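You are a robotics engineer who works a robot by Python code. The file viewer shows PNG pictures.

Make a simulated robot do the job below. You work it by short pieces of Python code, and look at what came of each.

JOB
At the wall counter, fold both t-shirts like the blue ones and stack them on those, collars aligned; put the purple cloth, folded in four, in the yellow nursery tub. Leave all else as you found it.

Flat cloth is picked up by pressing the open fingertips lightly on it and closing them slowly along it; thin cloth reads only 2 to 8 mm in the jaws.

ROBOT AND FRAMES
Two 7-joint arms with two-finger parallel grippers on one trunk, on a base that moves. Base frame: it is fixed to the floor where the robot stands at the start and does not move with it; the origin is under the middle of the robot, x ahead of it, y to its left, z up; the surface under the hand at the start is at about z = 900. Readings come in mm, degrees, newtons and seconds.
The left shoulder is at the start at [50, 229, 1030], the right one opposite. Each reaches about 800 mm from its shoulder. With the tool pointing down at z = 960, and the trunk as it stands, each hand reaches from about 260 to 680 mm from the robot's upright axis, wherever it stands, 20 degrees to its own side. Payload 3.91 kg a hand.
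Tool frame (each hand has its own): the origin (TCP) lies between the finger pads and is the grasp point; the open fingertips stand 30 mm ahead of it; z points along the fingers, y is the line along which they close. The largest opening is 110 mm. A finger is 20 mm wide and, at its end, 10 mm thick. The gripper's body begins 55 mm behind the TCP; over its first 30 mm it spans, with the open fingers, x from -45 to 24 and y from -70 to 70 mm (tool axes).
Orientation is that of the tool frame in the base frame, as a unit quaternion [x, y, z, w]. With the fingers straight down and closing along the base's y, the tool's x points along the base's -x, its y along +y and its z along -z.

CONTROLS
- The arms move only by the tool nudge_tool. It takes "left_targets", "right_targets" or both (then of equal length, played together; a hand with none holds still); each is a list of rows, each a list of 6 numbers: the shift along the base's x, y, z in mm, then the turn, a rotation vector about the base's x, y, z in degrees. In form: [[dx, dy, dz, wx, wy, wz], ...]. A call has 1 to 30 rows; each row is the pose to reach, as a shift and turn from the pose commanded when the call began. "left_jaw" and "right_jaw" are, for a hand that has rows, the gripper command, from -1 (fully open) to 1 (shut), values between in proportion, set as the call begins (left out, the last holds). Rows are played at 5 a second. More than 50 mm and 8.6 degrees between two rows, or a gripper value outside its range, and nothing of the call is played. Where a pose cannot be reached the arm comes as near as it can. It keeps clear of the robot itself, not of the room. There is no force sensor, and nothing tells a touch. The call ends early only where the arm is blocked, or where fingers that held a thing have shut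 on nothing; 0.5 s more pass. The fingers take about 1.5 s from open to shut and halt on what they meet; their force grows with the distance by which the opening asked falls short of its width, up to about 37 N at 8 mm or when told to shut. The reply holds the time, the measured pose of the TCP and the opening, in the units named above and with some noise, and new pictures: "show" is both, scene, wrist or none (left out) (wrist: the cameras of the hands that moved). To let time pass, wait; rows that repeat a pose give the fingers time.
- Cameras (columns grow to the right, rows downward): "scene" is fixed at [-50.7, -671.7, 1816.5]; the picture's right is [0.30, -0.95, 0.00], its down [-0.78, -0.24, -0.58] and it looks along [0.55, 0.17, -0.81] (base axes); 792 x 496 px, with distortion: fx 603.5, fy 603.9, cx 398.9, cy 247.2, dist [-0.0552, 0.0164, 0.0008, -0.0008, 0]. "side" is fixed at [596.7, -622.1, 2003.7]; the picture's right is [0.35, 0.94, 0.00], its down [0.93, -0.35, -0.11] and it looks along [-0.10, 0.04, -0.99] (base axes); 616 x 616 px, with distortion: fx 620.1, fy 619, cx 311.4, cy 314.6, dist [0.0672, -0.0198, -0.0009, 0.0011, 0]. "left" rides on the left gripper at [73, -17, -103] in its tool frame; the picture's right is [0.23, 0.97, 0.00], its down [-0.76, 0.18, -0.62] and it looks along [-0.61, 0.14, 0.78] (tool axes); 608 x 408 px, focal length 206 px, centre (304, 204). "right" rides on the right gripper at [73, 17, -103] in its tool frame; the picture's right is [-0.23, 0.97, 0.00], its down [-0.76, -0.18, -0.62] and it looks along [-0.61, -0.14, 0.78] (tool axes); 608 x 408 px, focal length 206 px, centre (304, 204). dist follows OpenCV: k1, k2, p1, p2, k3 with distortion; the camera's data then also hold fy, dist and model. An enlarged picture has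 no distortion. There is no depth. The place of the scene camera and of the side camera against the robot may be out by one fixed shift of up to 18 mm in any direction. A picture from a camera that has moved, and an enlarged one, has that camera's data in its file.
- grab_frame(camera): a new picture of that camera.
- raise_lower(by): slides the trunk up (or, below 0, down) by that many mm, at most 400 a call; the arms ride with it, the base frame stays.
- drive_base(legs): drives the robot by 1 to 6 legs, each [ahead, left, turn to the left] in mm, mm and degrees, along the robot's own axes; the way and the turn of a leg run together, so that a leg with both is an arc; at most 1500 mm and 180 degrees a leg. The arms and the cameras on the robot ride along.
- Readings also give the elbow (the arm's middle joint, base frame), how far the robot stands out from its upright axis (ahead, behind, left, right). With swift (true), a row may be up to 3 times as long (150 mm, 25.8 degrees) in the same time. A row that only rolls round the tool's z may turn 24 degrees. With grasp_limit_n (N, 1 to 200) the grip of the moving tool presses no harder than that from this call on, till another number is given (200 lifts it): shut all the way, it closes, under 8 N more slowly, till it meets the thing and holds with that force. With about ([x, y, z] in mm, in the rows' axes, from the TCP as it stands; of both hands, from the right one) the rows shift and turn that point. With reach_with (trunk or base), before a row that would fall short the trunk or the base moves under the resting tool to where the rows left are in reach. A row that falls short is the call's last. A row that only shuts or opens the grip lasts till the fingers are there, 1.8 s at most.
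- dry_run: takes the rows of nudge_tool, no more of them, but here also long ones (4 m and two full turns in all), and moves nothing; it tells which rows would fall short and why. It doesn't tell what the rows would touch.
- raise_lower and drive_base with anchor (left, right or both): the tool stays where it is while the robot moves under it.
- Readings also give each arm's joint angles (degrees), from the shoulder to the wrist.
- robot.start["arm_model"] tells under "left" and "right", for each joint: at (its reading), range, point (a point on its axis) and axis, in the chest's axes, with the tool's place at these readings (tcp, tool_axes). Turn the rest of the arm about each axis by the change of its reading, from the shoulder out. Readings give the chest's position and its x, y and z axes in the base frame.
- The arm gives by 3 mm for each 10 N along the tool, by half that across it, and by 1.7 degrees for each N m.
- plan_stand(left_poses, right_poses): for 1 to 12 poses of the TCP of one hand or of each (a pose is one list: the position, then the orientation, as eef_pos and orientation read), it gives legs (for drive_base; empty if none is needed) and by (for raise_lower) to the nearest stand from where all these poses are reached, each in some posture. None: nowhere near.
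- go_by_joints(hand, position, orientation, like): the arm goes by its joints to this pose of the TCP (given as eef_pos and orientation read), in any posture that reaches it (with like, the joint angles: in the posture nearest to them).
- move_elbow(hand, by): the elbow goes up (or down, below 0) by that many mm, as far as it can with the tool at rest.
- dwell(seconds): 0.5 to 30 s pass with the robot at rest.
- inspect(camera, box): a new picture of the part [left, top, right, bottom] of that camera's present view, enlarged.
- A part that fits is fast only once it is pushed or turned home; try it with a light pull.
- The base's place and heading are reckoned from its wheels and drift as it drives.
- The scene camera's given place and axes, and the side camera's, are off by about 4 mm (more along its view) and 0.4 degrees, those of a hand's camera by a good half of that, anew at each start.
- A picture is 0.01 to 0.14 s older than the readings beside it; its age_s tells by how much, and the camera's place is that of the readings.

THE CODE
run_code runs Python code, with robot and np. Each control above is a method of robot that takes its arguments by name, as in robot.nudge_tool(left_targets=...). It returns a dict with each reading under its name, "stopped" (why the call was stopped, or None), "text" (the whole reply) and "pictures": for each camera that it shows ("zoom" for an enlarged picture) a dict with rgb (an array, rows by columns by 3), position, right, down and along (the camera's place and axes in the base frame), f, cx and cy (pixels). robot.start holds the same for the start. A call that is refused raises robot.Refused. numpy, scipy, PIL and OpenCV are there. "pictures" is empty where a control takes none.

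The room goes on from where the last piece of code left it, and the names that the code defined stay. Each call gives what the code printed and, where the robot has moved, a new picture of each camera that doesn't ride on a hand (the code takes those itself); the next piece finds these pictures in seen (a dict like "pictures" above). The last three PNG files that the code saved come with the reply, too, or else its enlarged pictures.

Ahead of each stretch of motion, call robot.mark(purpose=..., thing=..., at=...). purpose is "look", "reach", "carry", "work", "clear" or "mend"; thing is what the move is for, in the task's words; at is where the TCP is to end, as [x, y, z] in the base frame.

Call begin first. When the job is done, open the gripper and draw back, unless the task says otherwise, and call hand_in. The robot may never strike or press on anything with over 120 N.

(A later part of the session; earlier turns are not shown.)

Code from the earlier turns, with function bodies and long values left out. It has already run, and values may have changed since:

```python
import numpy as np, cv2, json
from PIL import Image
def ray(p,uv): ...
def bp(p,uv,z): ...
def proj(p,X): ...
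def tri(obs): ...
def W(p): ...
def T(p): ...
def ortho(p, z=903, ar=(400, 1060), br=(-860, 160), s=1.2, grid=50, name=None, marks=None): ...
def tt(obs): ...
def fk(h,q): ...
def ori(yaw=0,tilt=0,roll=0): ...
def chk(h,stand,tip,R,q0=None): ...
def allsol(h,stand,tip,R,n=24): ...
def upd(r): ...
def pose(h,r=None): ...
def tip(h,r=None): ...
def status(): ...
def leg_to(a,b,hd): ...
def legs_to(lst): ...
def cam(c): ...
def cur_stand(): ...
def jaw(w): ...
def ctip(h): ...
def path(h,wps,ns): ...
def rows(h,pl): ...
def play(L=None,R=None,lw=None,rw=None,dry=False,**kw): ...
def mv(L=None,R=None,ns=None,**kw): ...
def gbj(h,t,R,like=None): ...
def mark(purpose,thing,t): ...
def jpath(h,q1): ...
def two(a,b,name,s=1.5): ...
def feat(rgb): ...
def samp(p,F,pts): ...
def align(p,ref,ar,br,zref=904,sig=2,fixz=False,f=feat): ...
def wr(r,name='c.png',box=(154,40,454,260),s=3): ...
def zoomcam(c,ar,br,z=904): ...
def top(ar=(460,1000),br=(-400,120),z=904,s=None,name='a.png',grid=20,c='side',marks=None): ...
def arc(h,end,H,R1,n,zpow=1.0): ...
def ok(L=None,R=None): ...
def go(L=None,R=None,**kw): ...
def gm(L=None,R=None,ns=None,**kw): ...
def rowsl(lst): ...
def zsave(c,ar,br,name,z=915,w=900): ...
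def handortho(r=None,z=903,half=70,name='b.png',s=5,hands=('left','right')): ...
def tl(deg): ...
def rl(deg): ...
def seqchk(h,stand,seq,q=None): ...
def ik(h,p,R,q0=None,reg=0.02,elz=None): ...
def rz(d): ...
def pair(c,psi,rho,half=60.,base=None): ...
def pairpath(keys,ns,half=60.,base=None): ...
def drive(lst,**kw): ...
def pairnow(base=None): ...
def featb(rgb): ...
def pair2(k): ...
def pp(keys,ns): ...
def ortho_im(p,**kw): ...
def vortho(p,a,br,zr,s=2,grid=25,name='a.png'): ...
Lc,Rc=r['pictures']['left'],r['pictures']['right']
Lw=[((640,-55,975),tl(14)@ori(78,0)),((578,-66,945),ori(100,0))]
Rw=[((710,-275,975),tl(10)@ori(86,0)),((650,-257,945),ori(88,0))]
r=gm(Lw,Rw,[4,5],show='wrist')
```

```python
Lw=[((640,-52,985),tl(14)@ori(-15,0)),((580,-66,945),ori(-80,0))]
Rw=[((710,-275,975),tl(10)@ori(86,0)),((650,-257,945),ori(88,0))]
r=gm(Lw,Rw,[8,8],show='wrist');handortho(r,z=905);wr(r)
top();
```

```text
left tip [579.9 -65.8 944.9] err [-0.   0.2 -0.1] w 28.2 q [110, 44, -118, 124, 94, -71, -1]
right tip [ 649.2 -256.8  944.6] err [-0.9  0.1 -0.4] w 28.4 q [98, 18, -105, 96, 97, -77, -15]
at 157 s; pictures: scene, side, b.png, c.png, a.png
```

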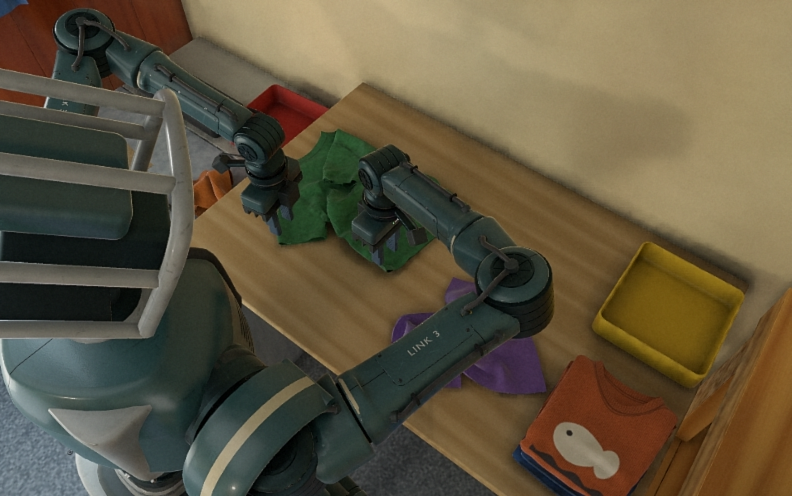

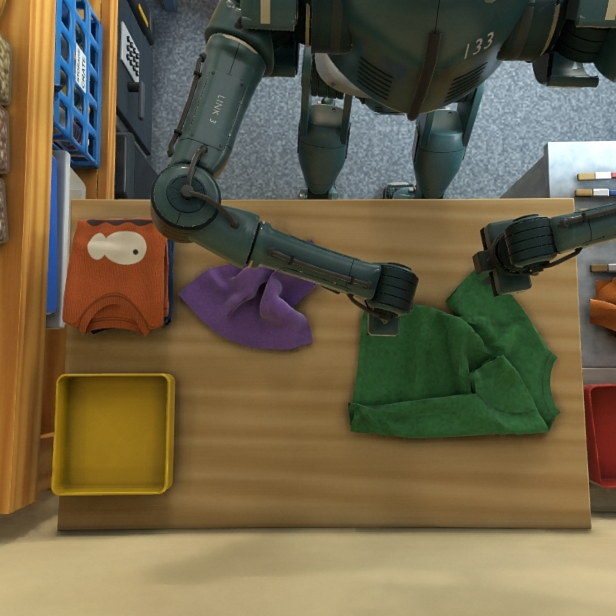

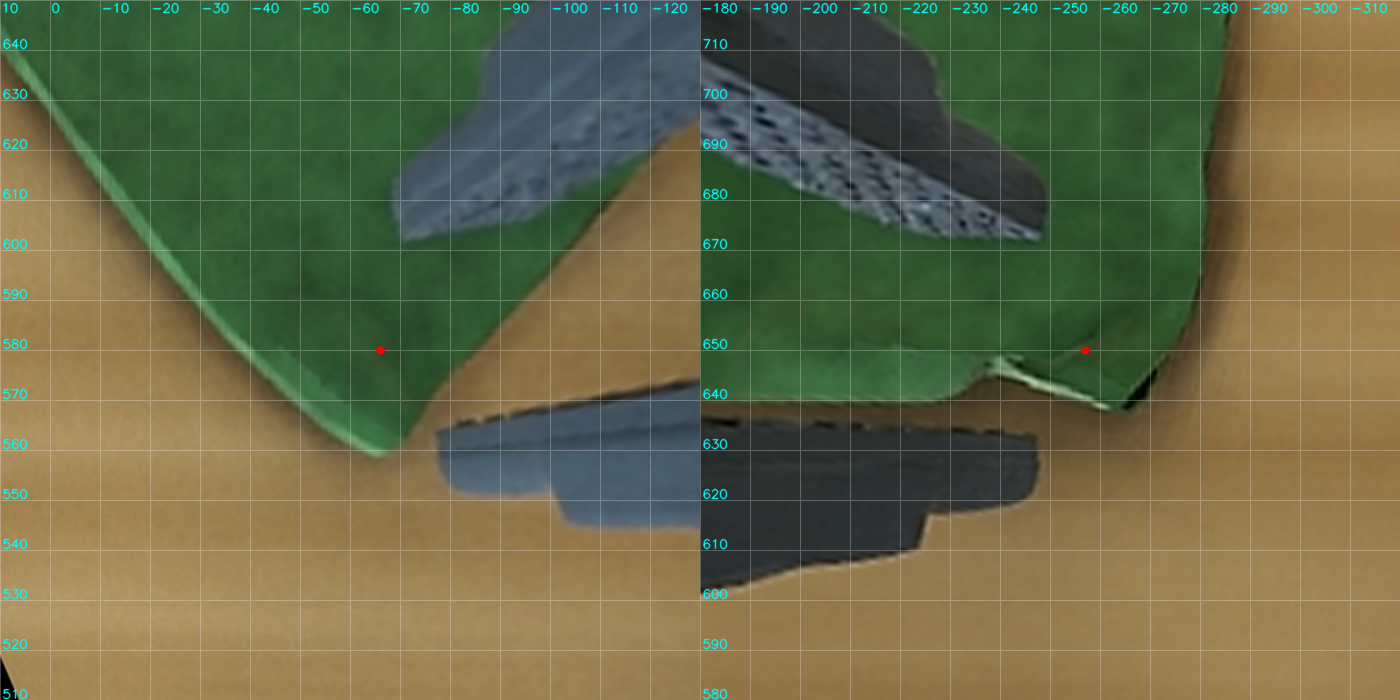

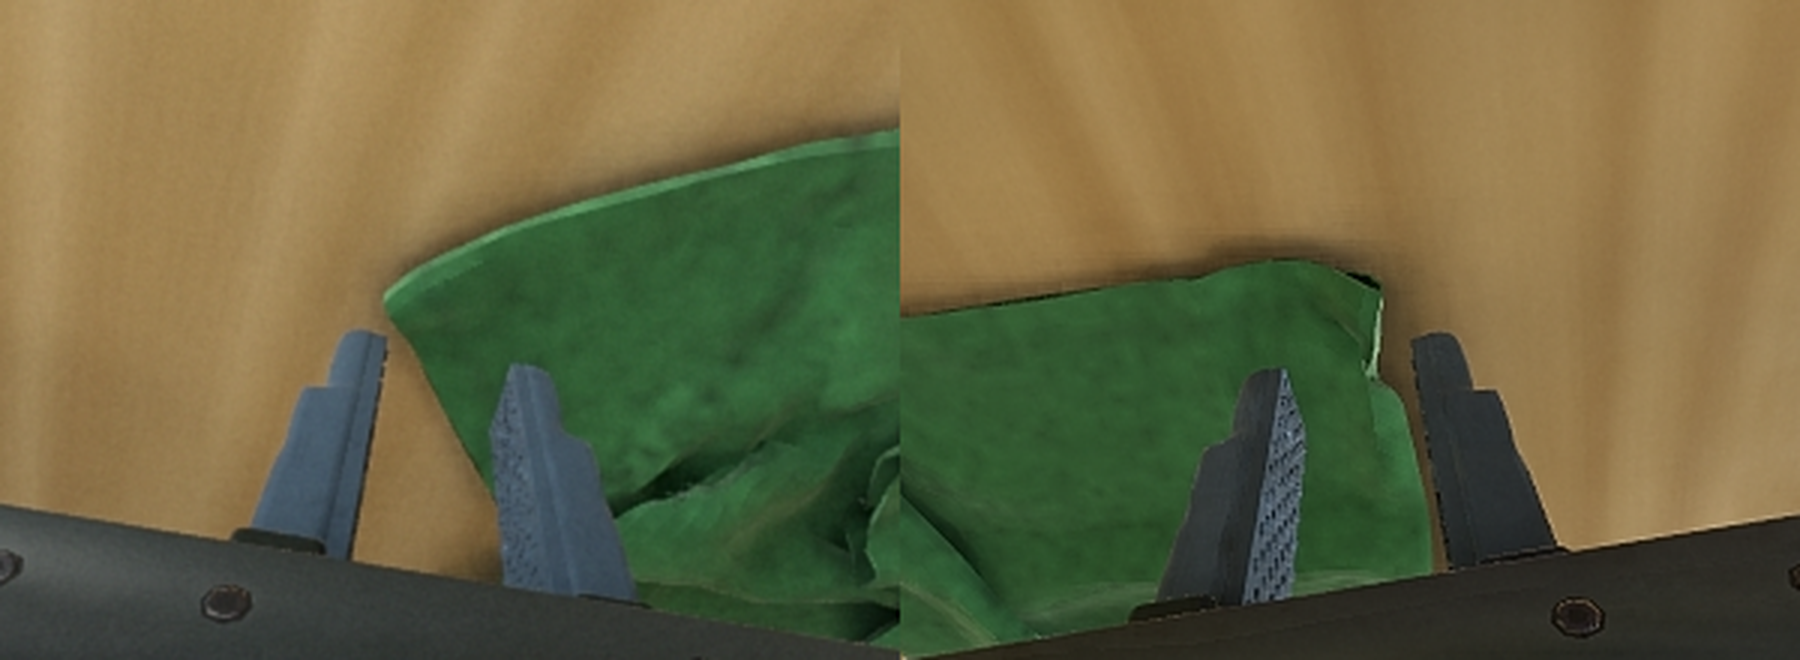

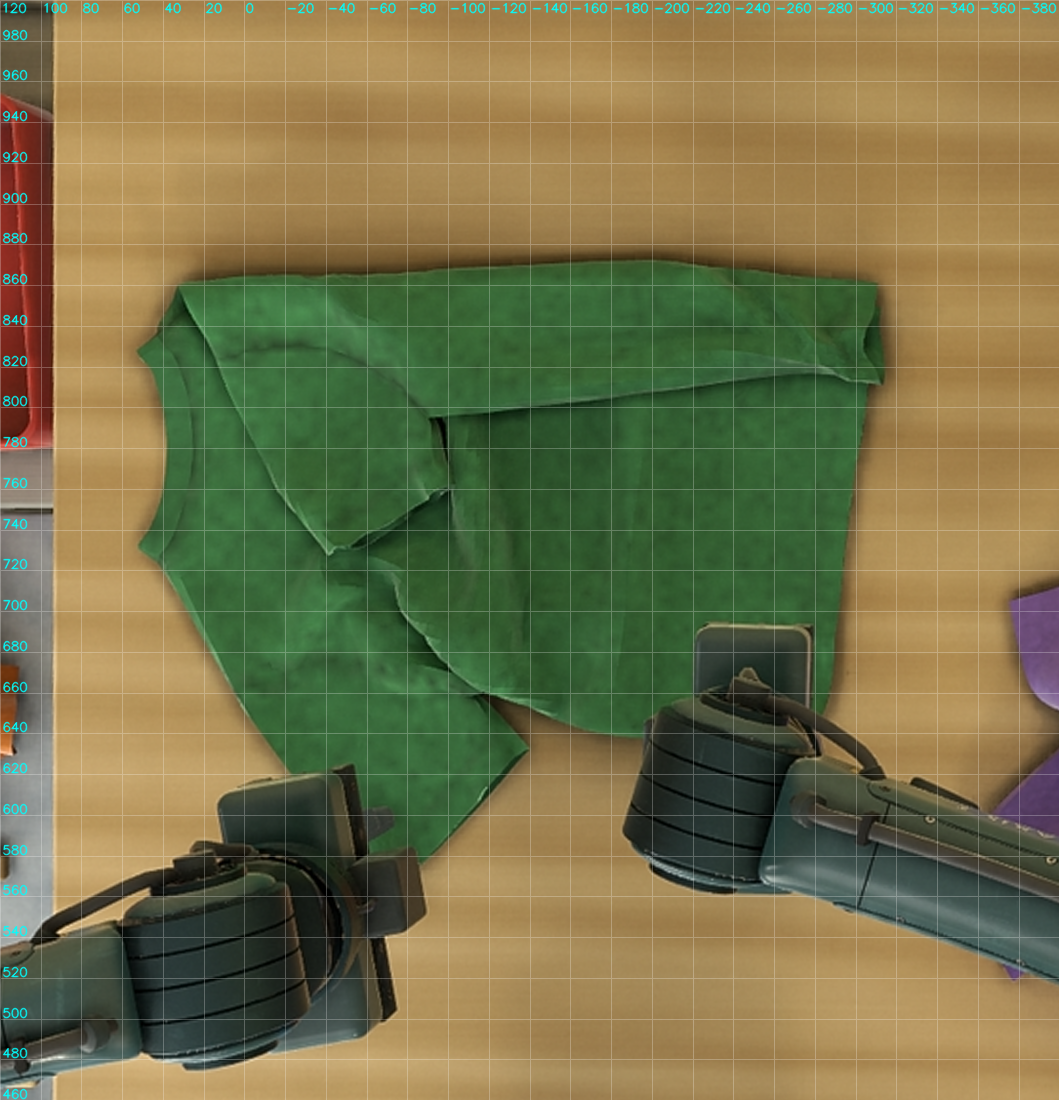

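```python
r=gm([((573,-65,912),None),((573,-65,898.5),None)],[((650,-263,915),None),((650,-263,899.5),None)],[3,2],show='wrist');wr(r)
```

```text
left tip [573.3 -64.6 900.4] err [0.2 0.3 1.9] w 28.0 q [105, 42, -122, 124, 87, -66, 3]
right tip [ 649.7 -263.5  902.2] err [-0.5 -0.5  2.7] w 28.4 q [95, 18, -109, 95, 93, -72, -15]
at 158 s; pictures: scene, side, c.png
```

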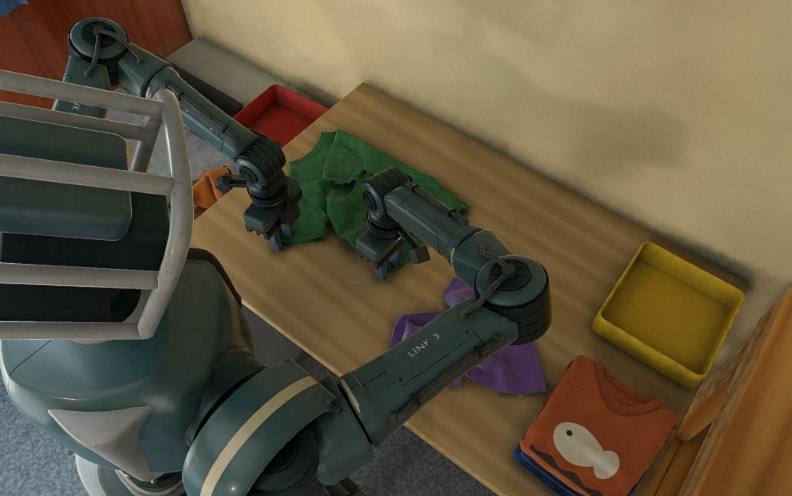

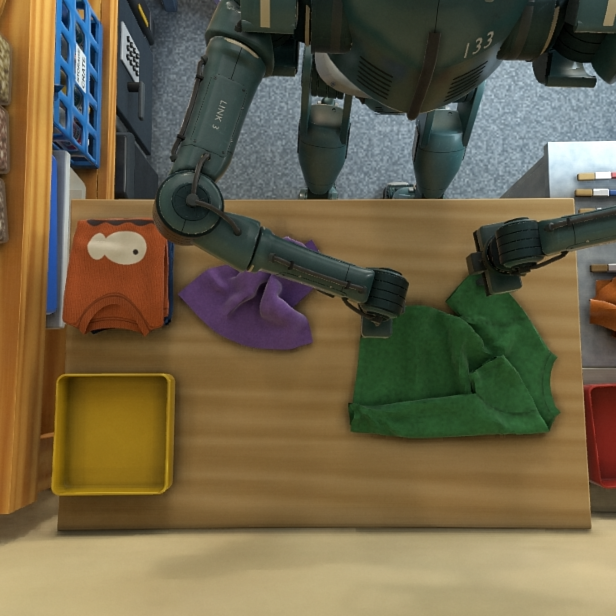

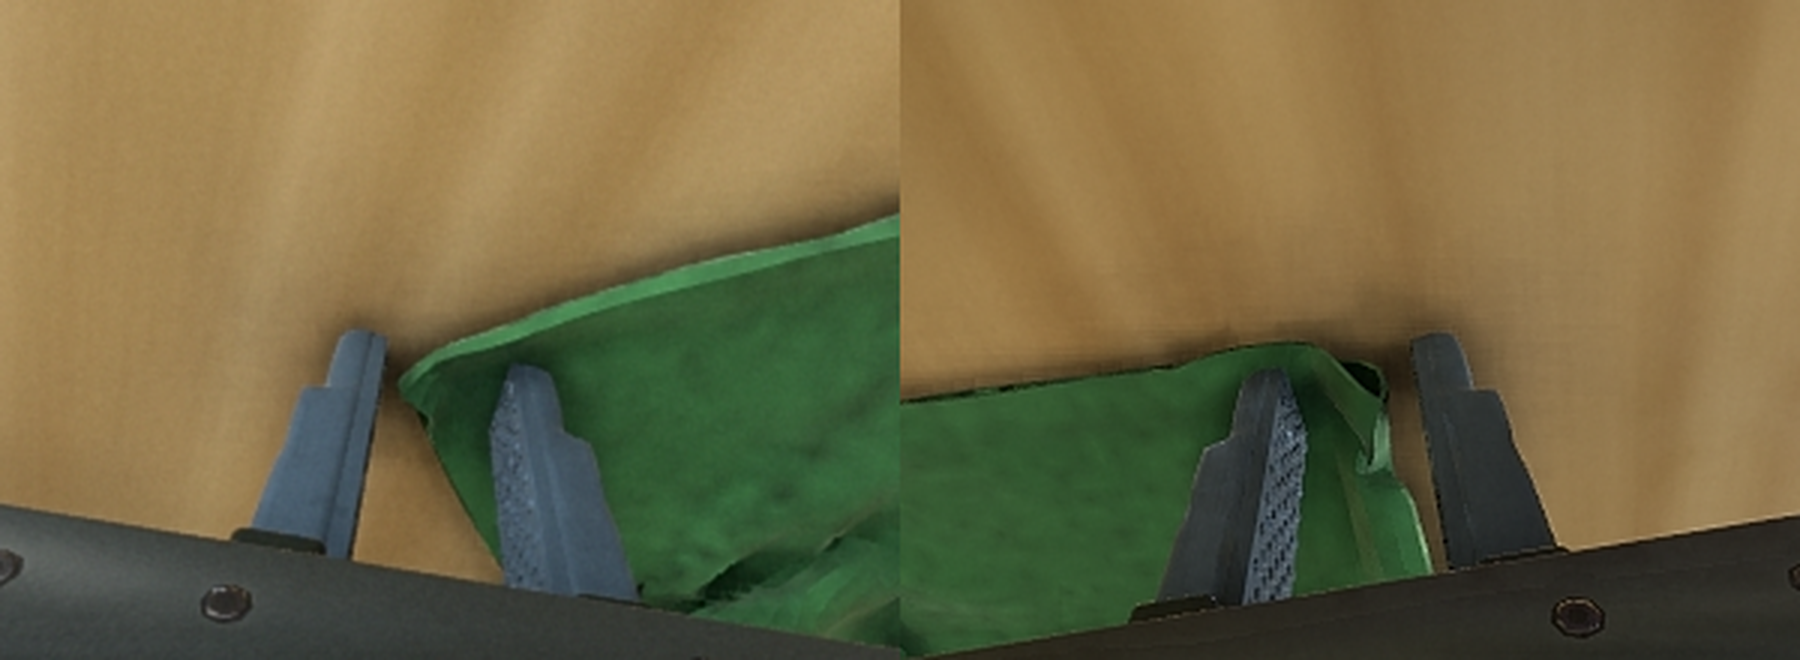

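```python
r=gm([((573,-65,898.5),None)],[((650,-263,900),None)],[5],lw=0,rw=0,grasp_limit_n=35,show='wrist');wr(r)
if min(r['left_gripper_width'],r['right_gripper_width'])>1:
    mark('work','green t-shirt',(535,-38,912))
    r=gm([((563,-58,911),ori(-83,0)),((535,-38,912),ori(-90,0))],[((644,-270,912),None),((628,-292,913),ori(90,0))],[3,5],grasp_limit_n=200,show='wrist');wr(r,box=(0,0,608,300),s=1.5,name='b.png')
top();
```

```text
left tip [574.2 -64.9 900.7] err [0.8 0.  2.2] w 2.4 q [105, 42, -122, 125, 86, -66, 3]
right tip [ 650.8 -262.8  902.1] err [0.6 0.3 2.1] w 2.4 q [95, 18, -109, 95, 93, -72, -15]
left tip [535.  -37.8 912. ] err [-0.   0.1 -0. ] w 2.2 q [108, 50, -123, 134, 85, -68, -5]
right tip [ 627.3 -292.1  913. ] err [-0.8  0.   0. ] w 2.4 q [97, 25, -109, 104, 92, -73, -15]
at 162 s; pictures: scene, side, c.png, b.png, a.png
```

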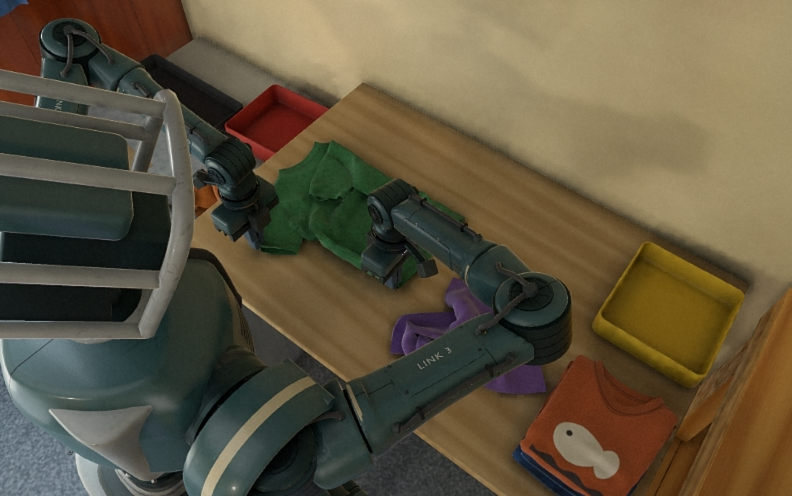

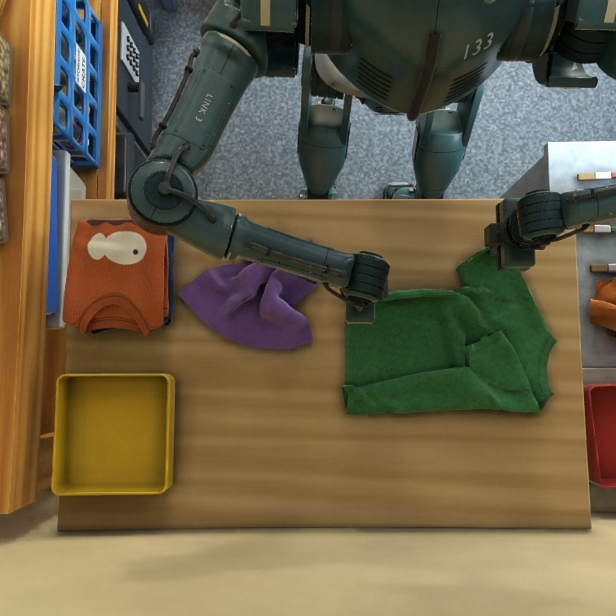

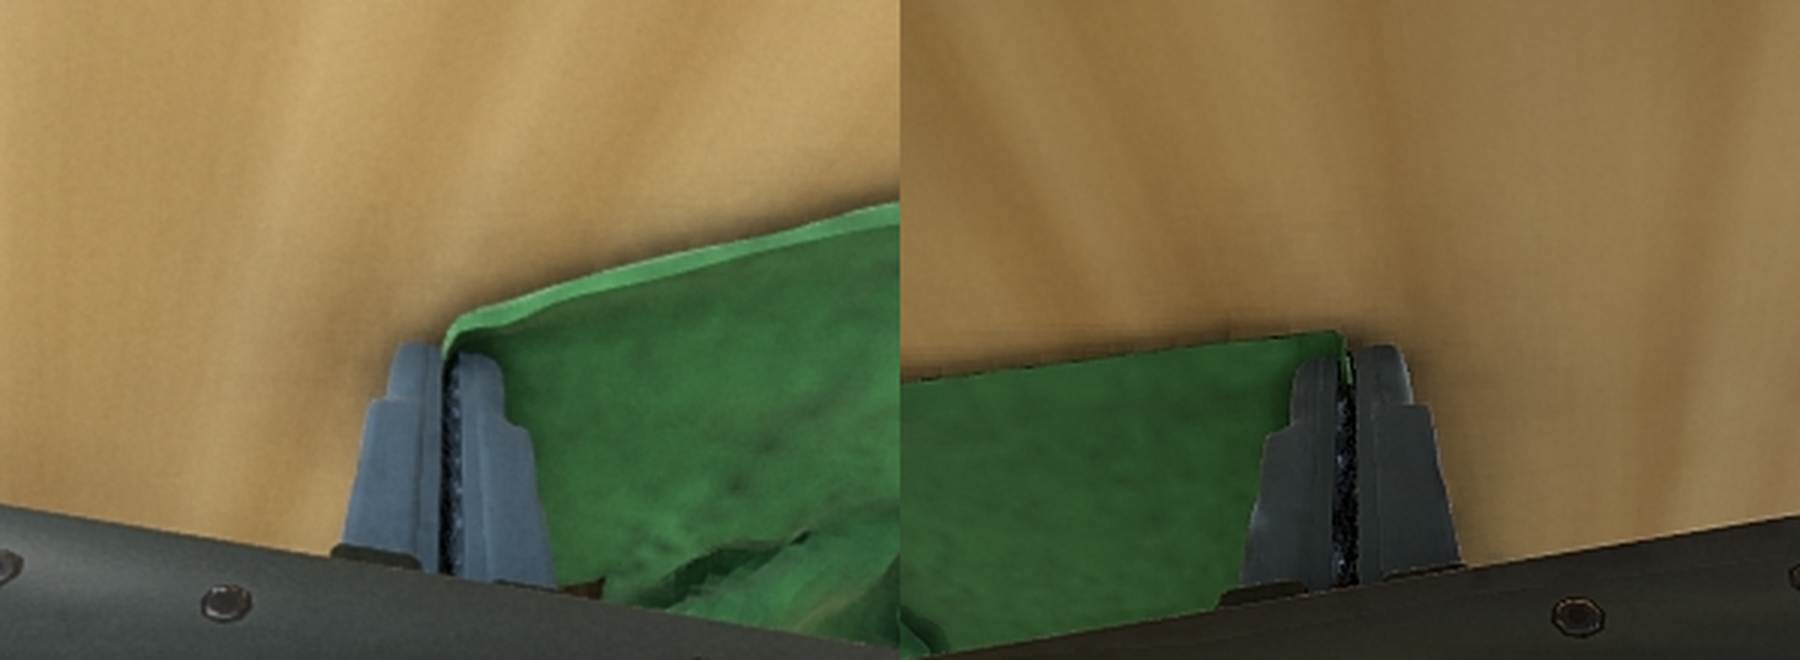

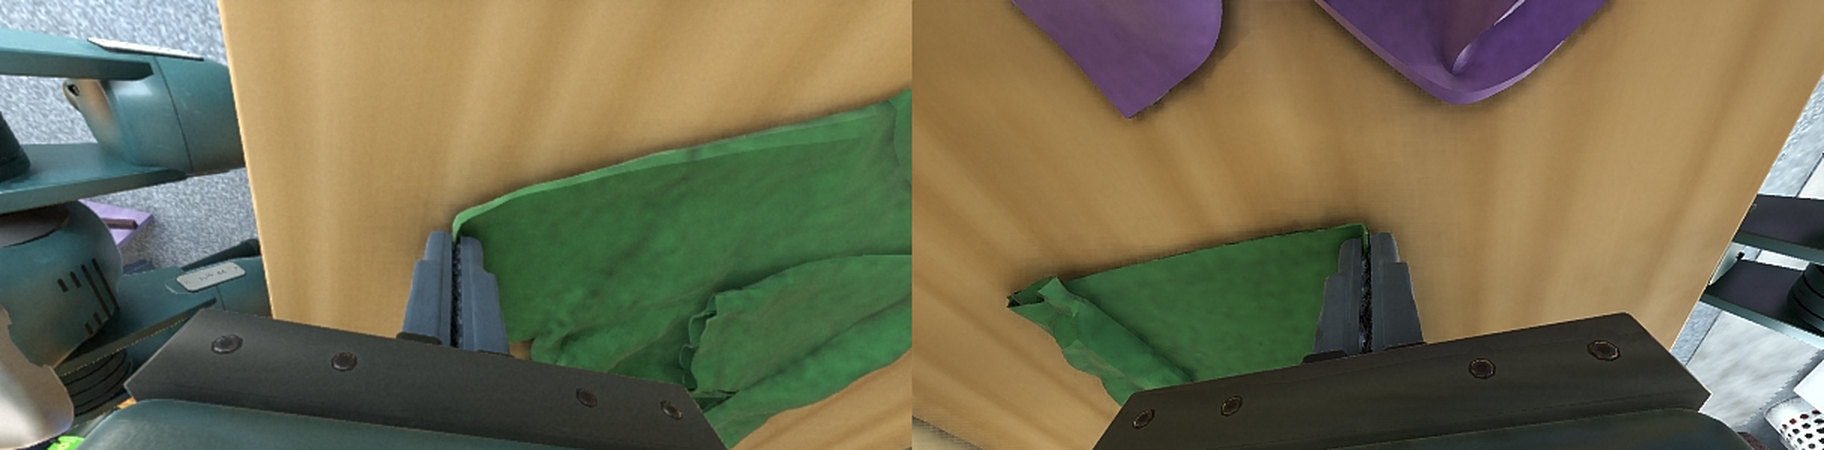

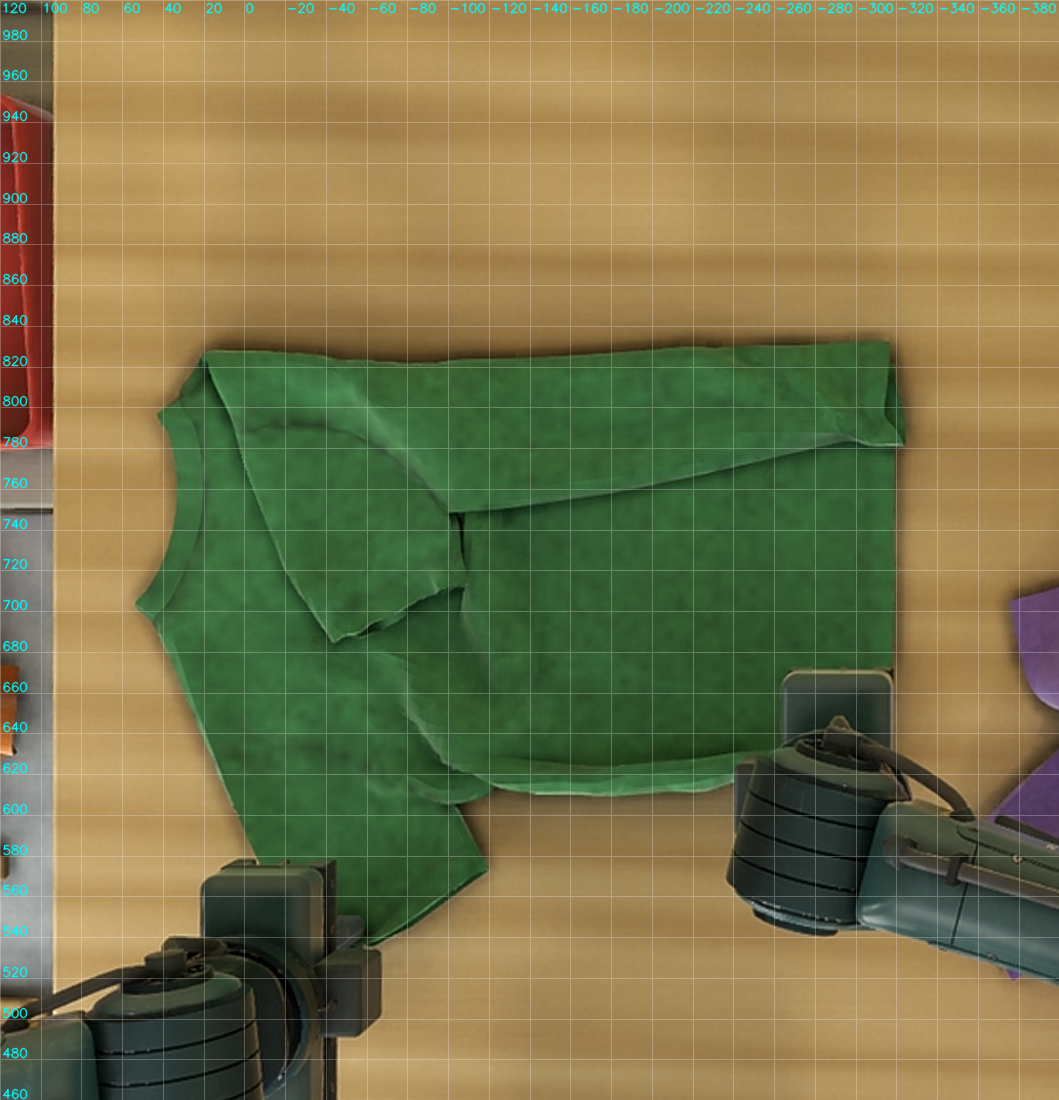

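```python
r=gm([((533,-35,914),None)],[((624,-310,914),None)],[4],show='wrist');wr(r,box=(0,0,608,300),s=1.5,name='c.png')
top();zsave('scene',(520,850),(-330,60),'b.png');
```

```text
left tip [533.1 -34.8 914.1] err [0.  0.1 0.1] w 2.2 q [108, 51, -123, 135, 85, -69, -6]
right tip [ 623.4 -310.4  914. ] err [-0.7 -0.4  0. ] w 2.4 q [98, 28, -109, 106, 92, -73, -16]
at 163 s; pictures: scene, side, c.png, a.png, b.png
```

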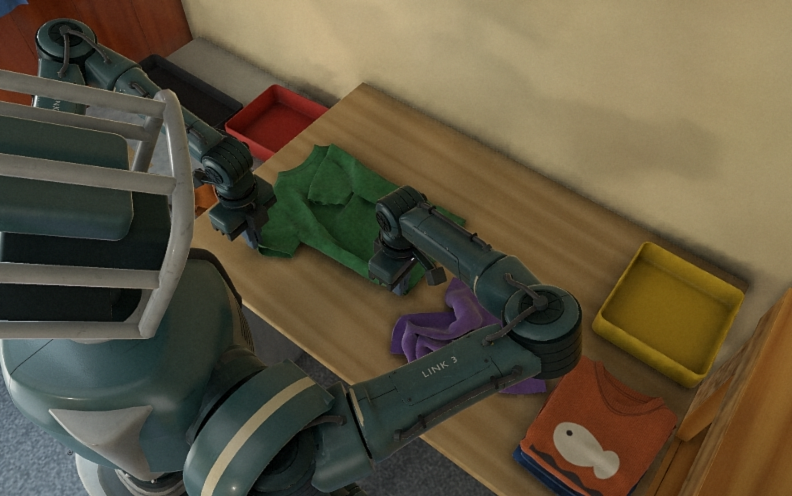

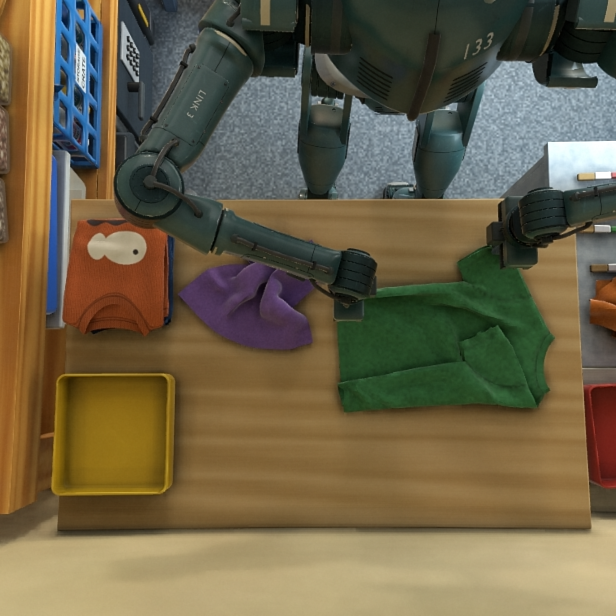

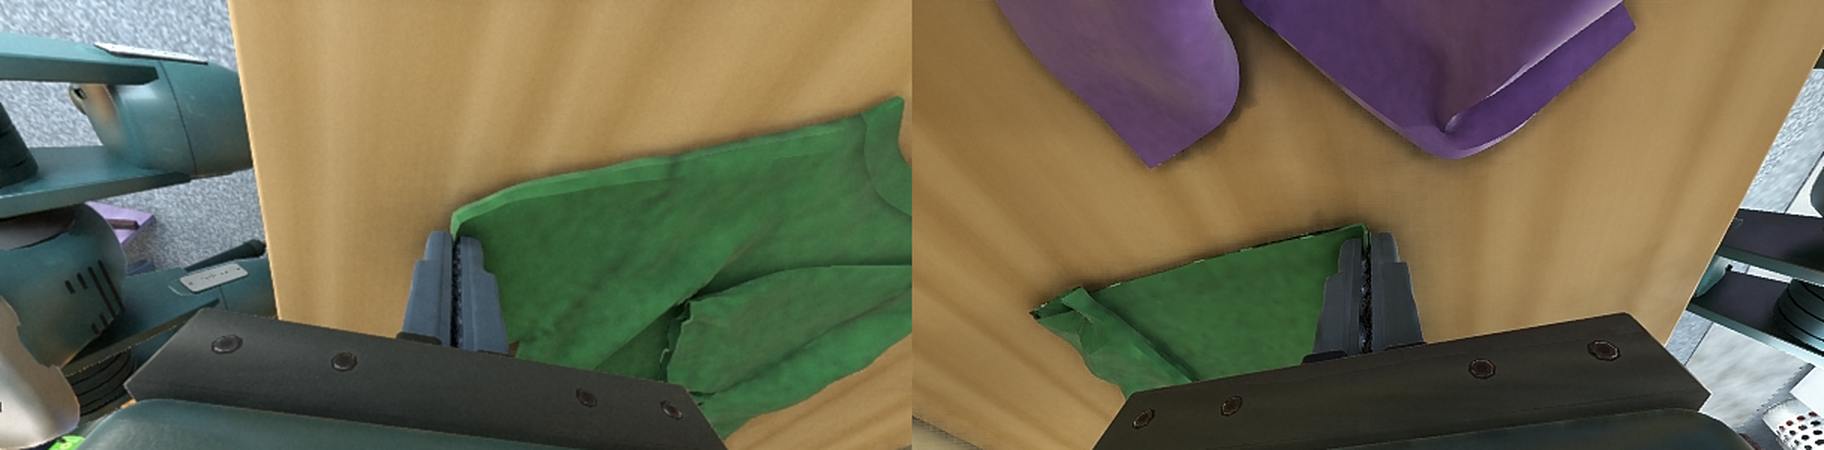

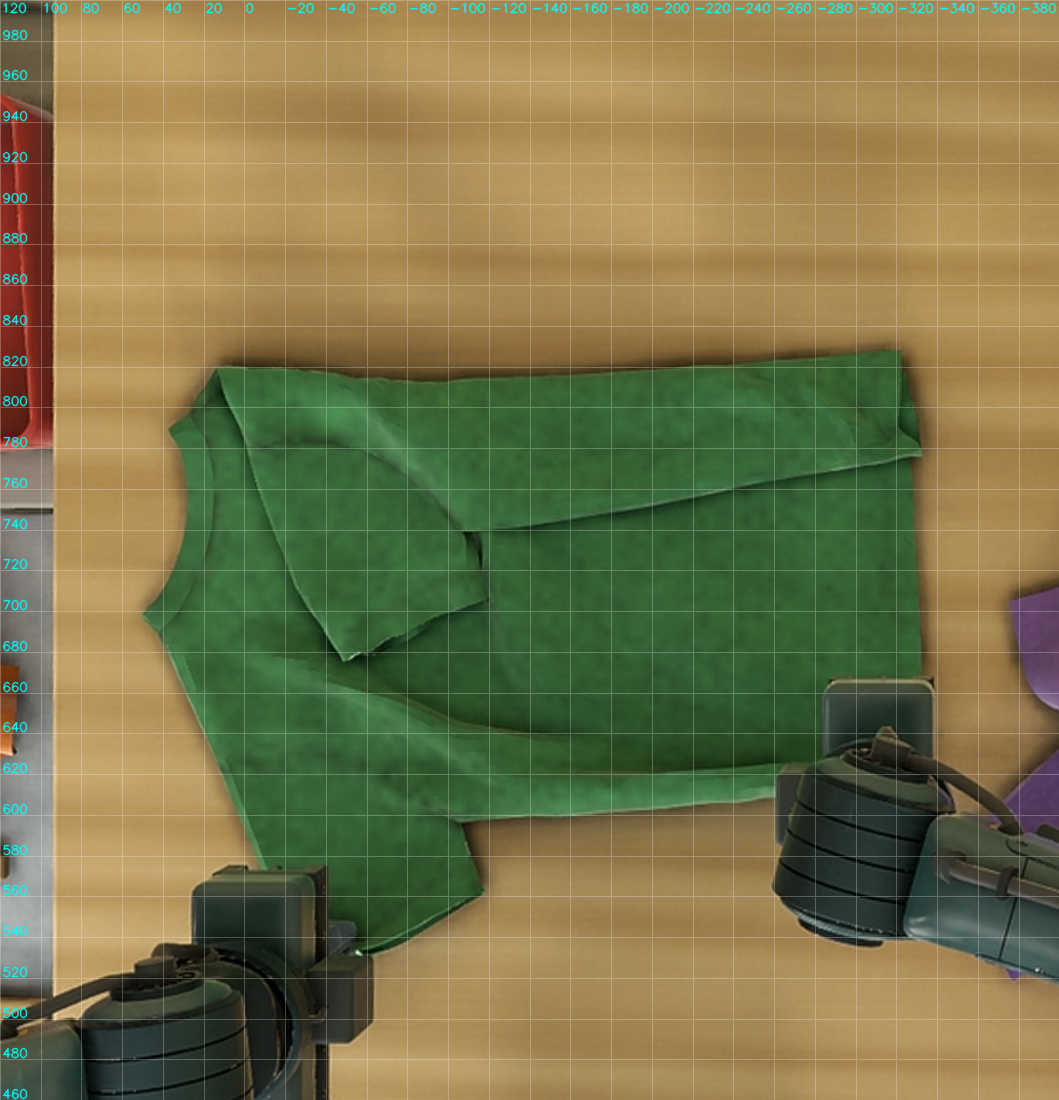

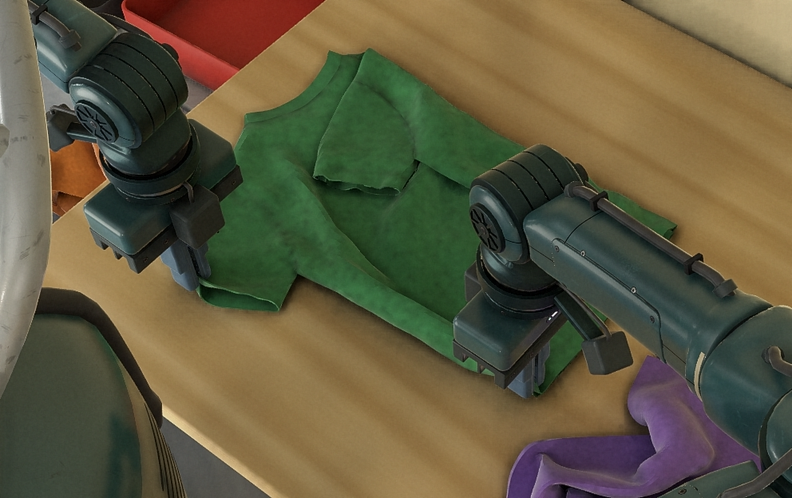

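```python
mark('work','green t-shirt',(752,-38,926))
Lp=arc('left',(751,-37,928),80,tl(-22)@ori(-90,0),15);Rp=arc('right',(702,-303,920),26,tl(-28)@ori(90,0),15)
r=go(Lp,Rp,show='wrist');wr(r,box=(104,0,504,260),s=2.3)
top();
```

```text
left tip [751.6 -36.7 927.8] err [ 0.6  0.4 -0.2] w 2.2 q [94, 20, -114, 51, 119, -94, -60]
right tip [ 702.7 -303.4  919.1] err [ 0.8 -0.4 -0.9] w 2.4 q [88, 6, -105, 46, 116, -100, -53]
at 167 s; pictures: scene, side, c.png, a.png
```

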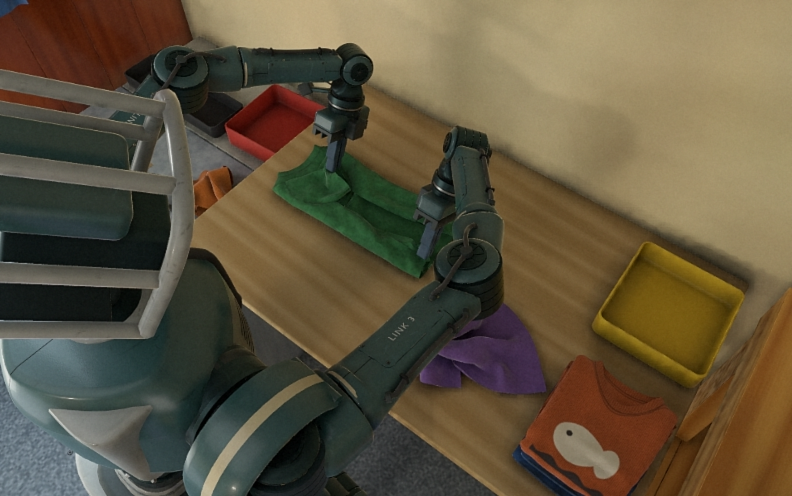

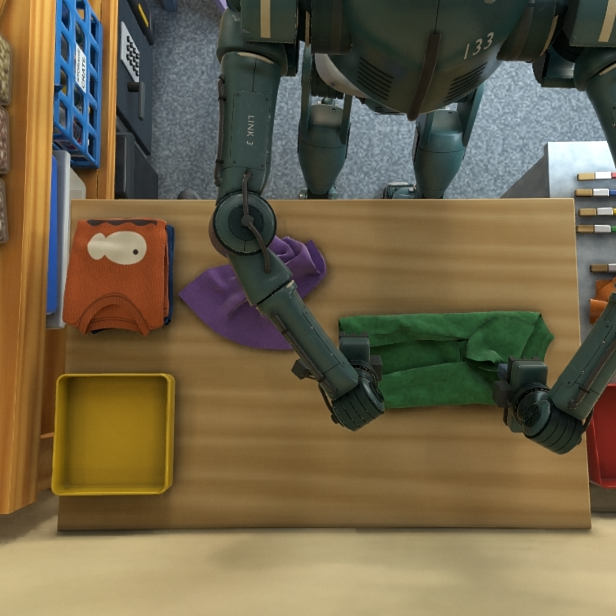

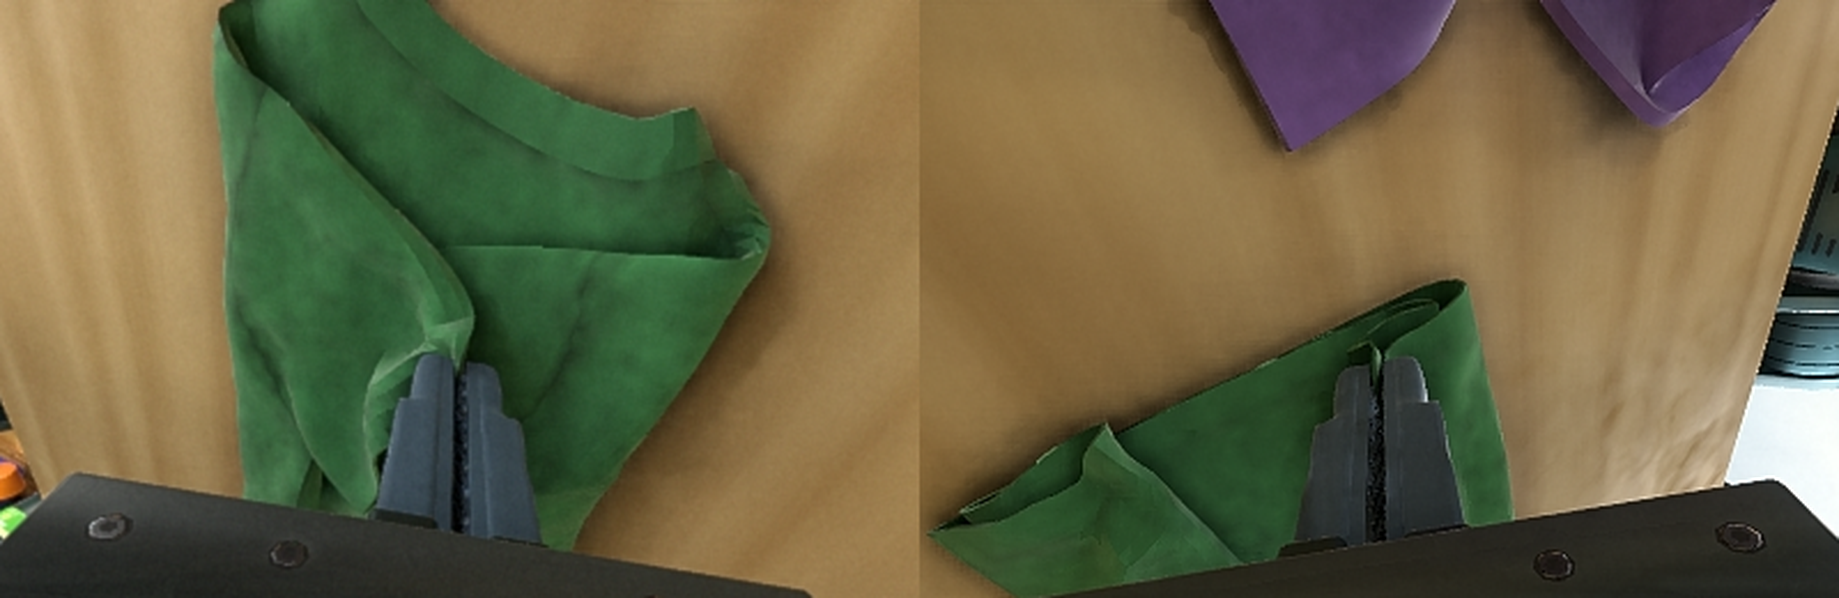

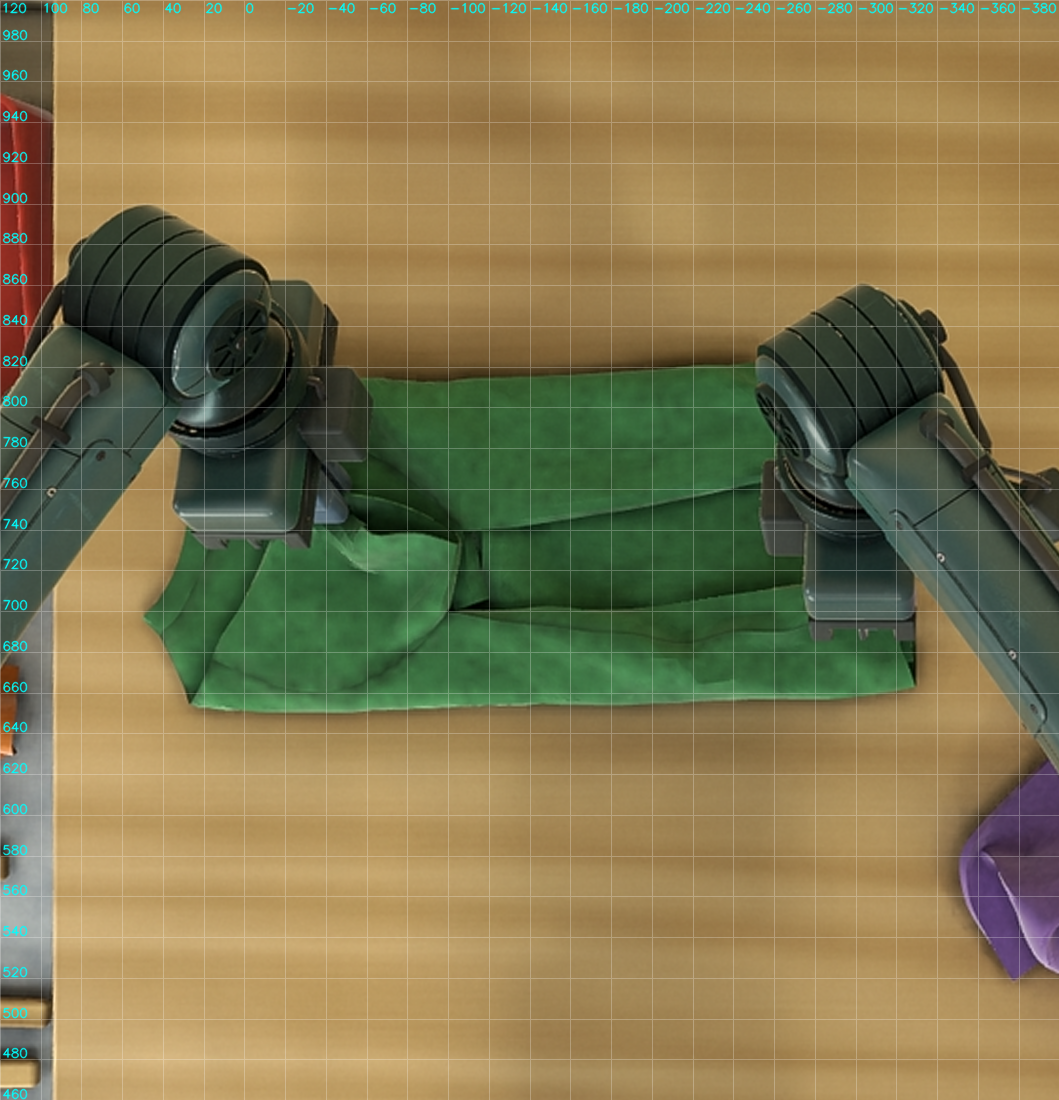

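```python
mark('clear','green t-shirt',(830,-45,975))
Lw=[((756,-38,924),tl(-17)@ori(-90,0)),((812,-50,921),tl(0)@ori(-90,0)),((832,-60,975),tl(10)@ori(-95,0))]
Rw=[((706,-303,918),tl(-22)@ori(90,0)),((752,-303,917),tl(-5)@ori(90,0)),((760,-303,972),tl(0)@ori(80,0))]
r=gm(Lw,Rw,[1,3,3],lw=18,rw=18)
top();
```

```text
left tip [832.2 -59.8 974.7] err [ 0.2  0.2 -0.2] w 18.4 q [104, 25, -116, 68, 103, -69, -52]
right tip [ 760.4 -303.5  971.6] err [ 0.3 -0.5 -0.4] w 18.4 q [99, 15, -105, 69, 103, -81, -31]
at 169 s; pictures: scene, side, a.png
```

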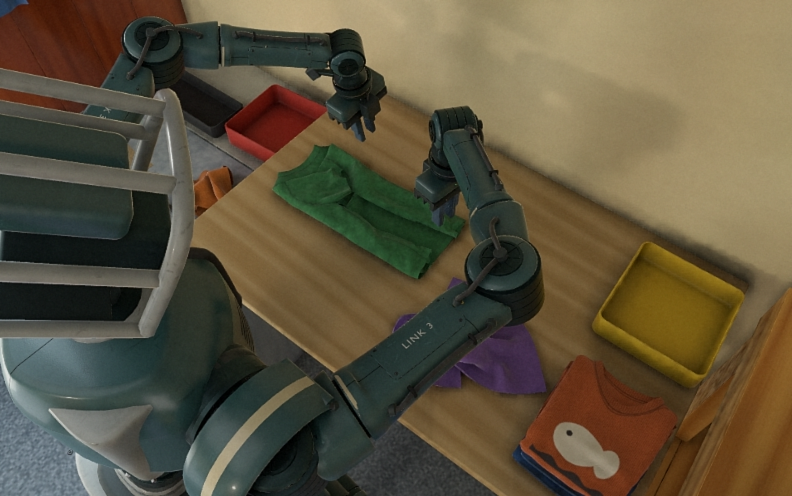

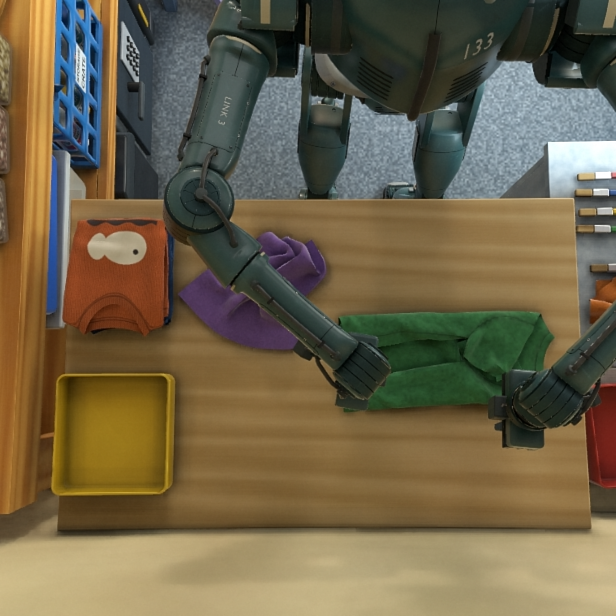

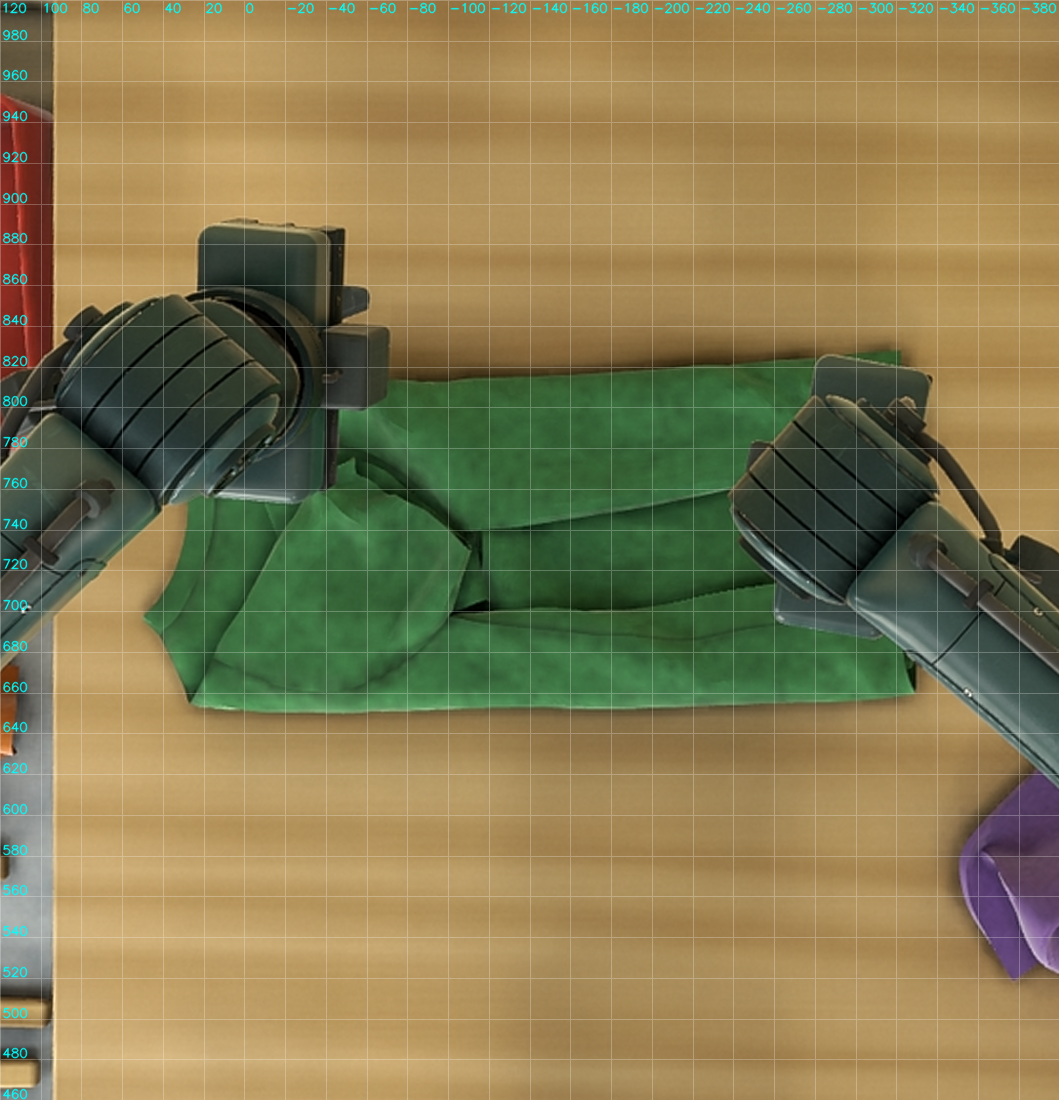

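```python
mark('reach','green t-shirt',(812,-303,903))
RLh=rl(4)@tl(18)@ori(180);RRh=rl(4)@tl(12)@ori(0)
Lw=[((830,-140,985),tl(14)@ori(-135)),((816,-303,945),RLh)]
Rw=[((700,-308,972),tl(10)@ori(28)),((682,-310,945),RRh)]
r=gm(Lw,Rw,[7,7],lw=30,rw=30,show='wrist');handortho(r,z=907)
```

```text
left tip [ 815.7 -302.9  944.6] err [-0.2  0.  -0.4] w 30.4 q [95, -14, -113, 42, 94, -72, -121]
right tip [ 682.3 -310.5  944.2] err [ 0.2 -0.5 -0.8] w 30.4 q [105, 29, -114, 105, 88, -63, 74]
at 173 s; pictures: scene, side, b.png
```

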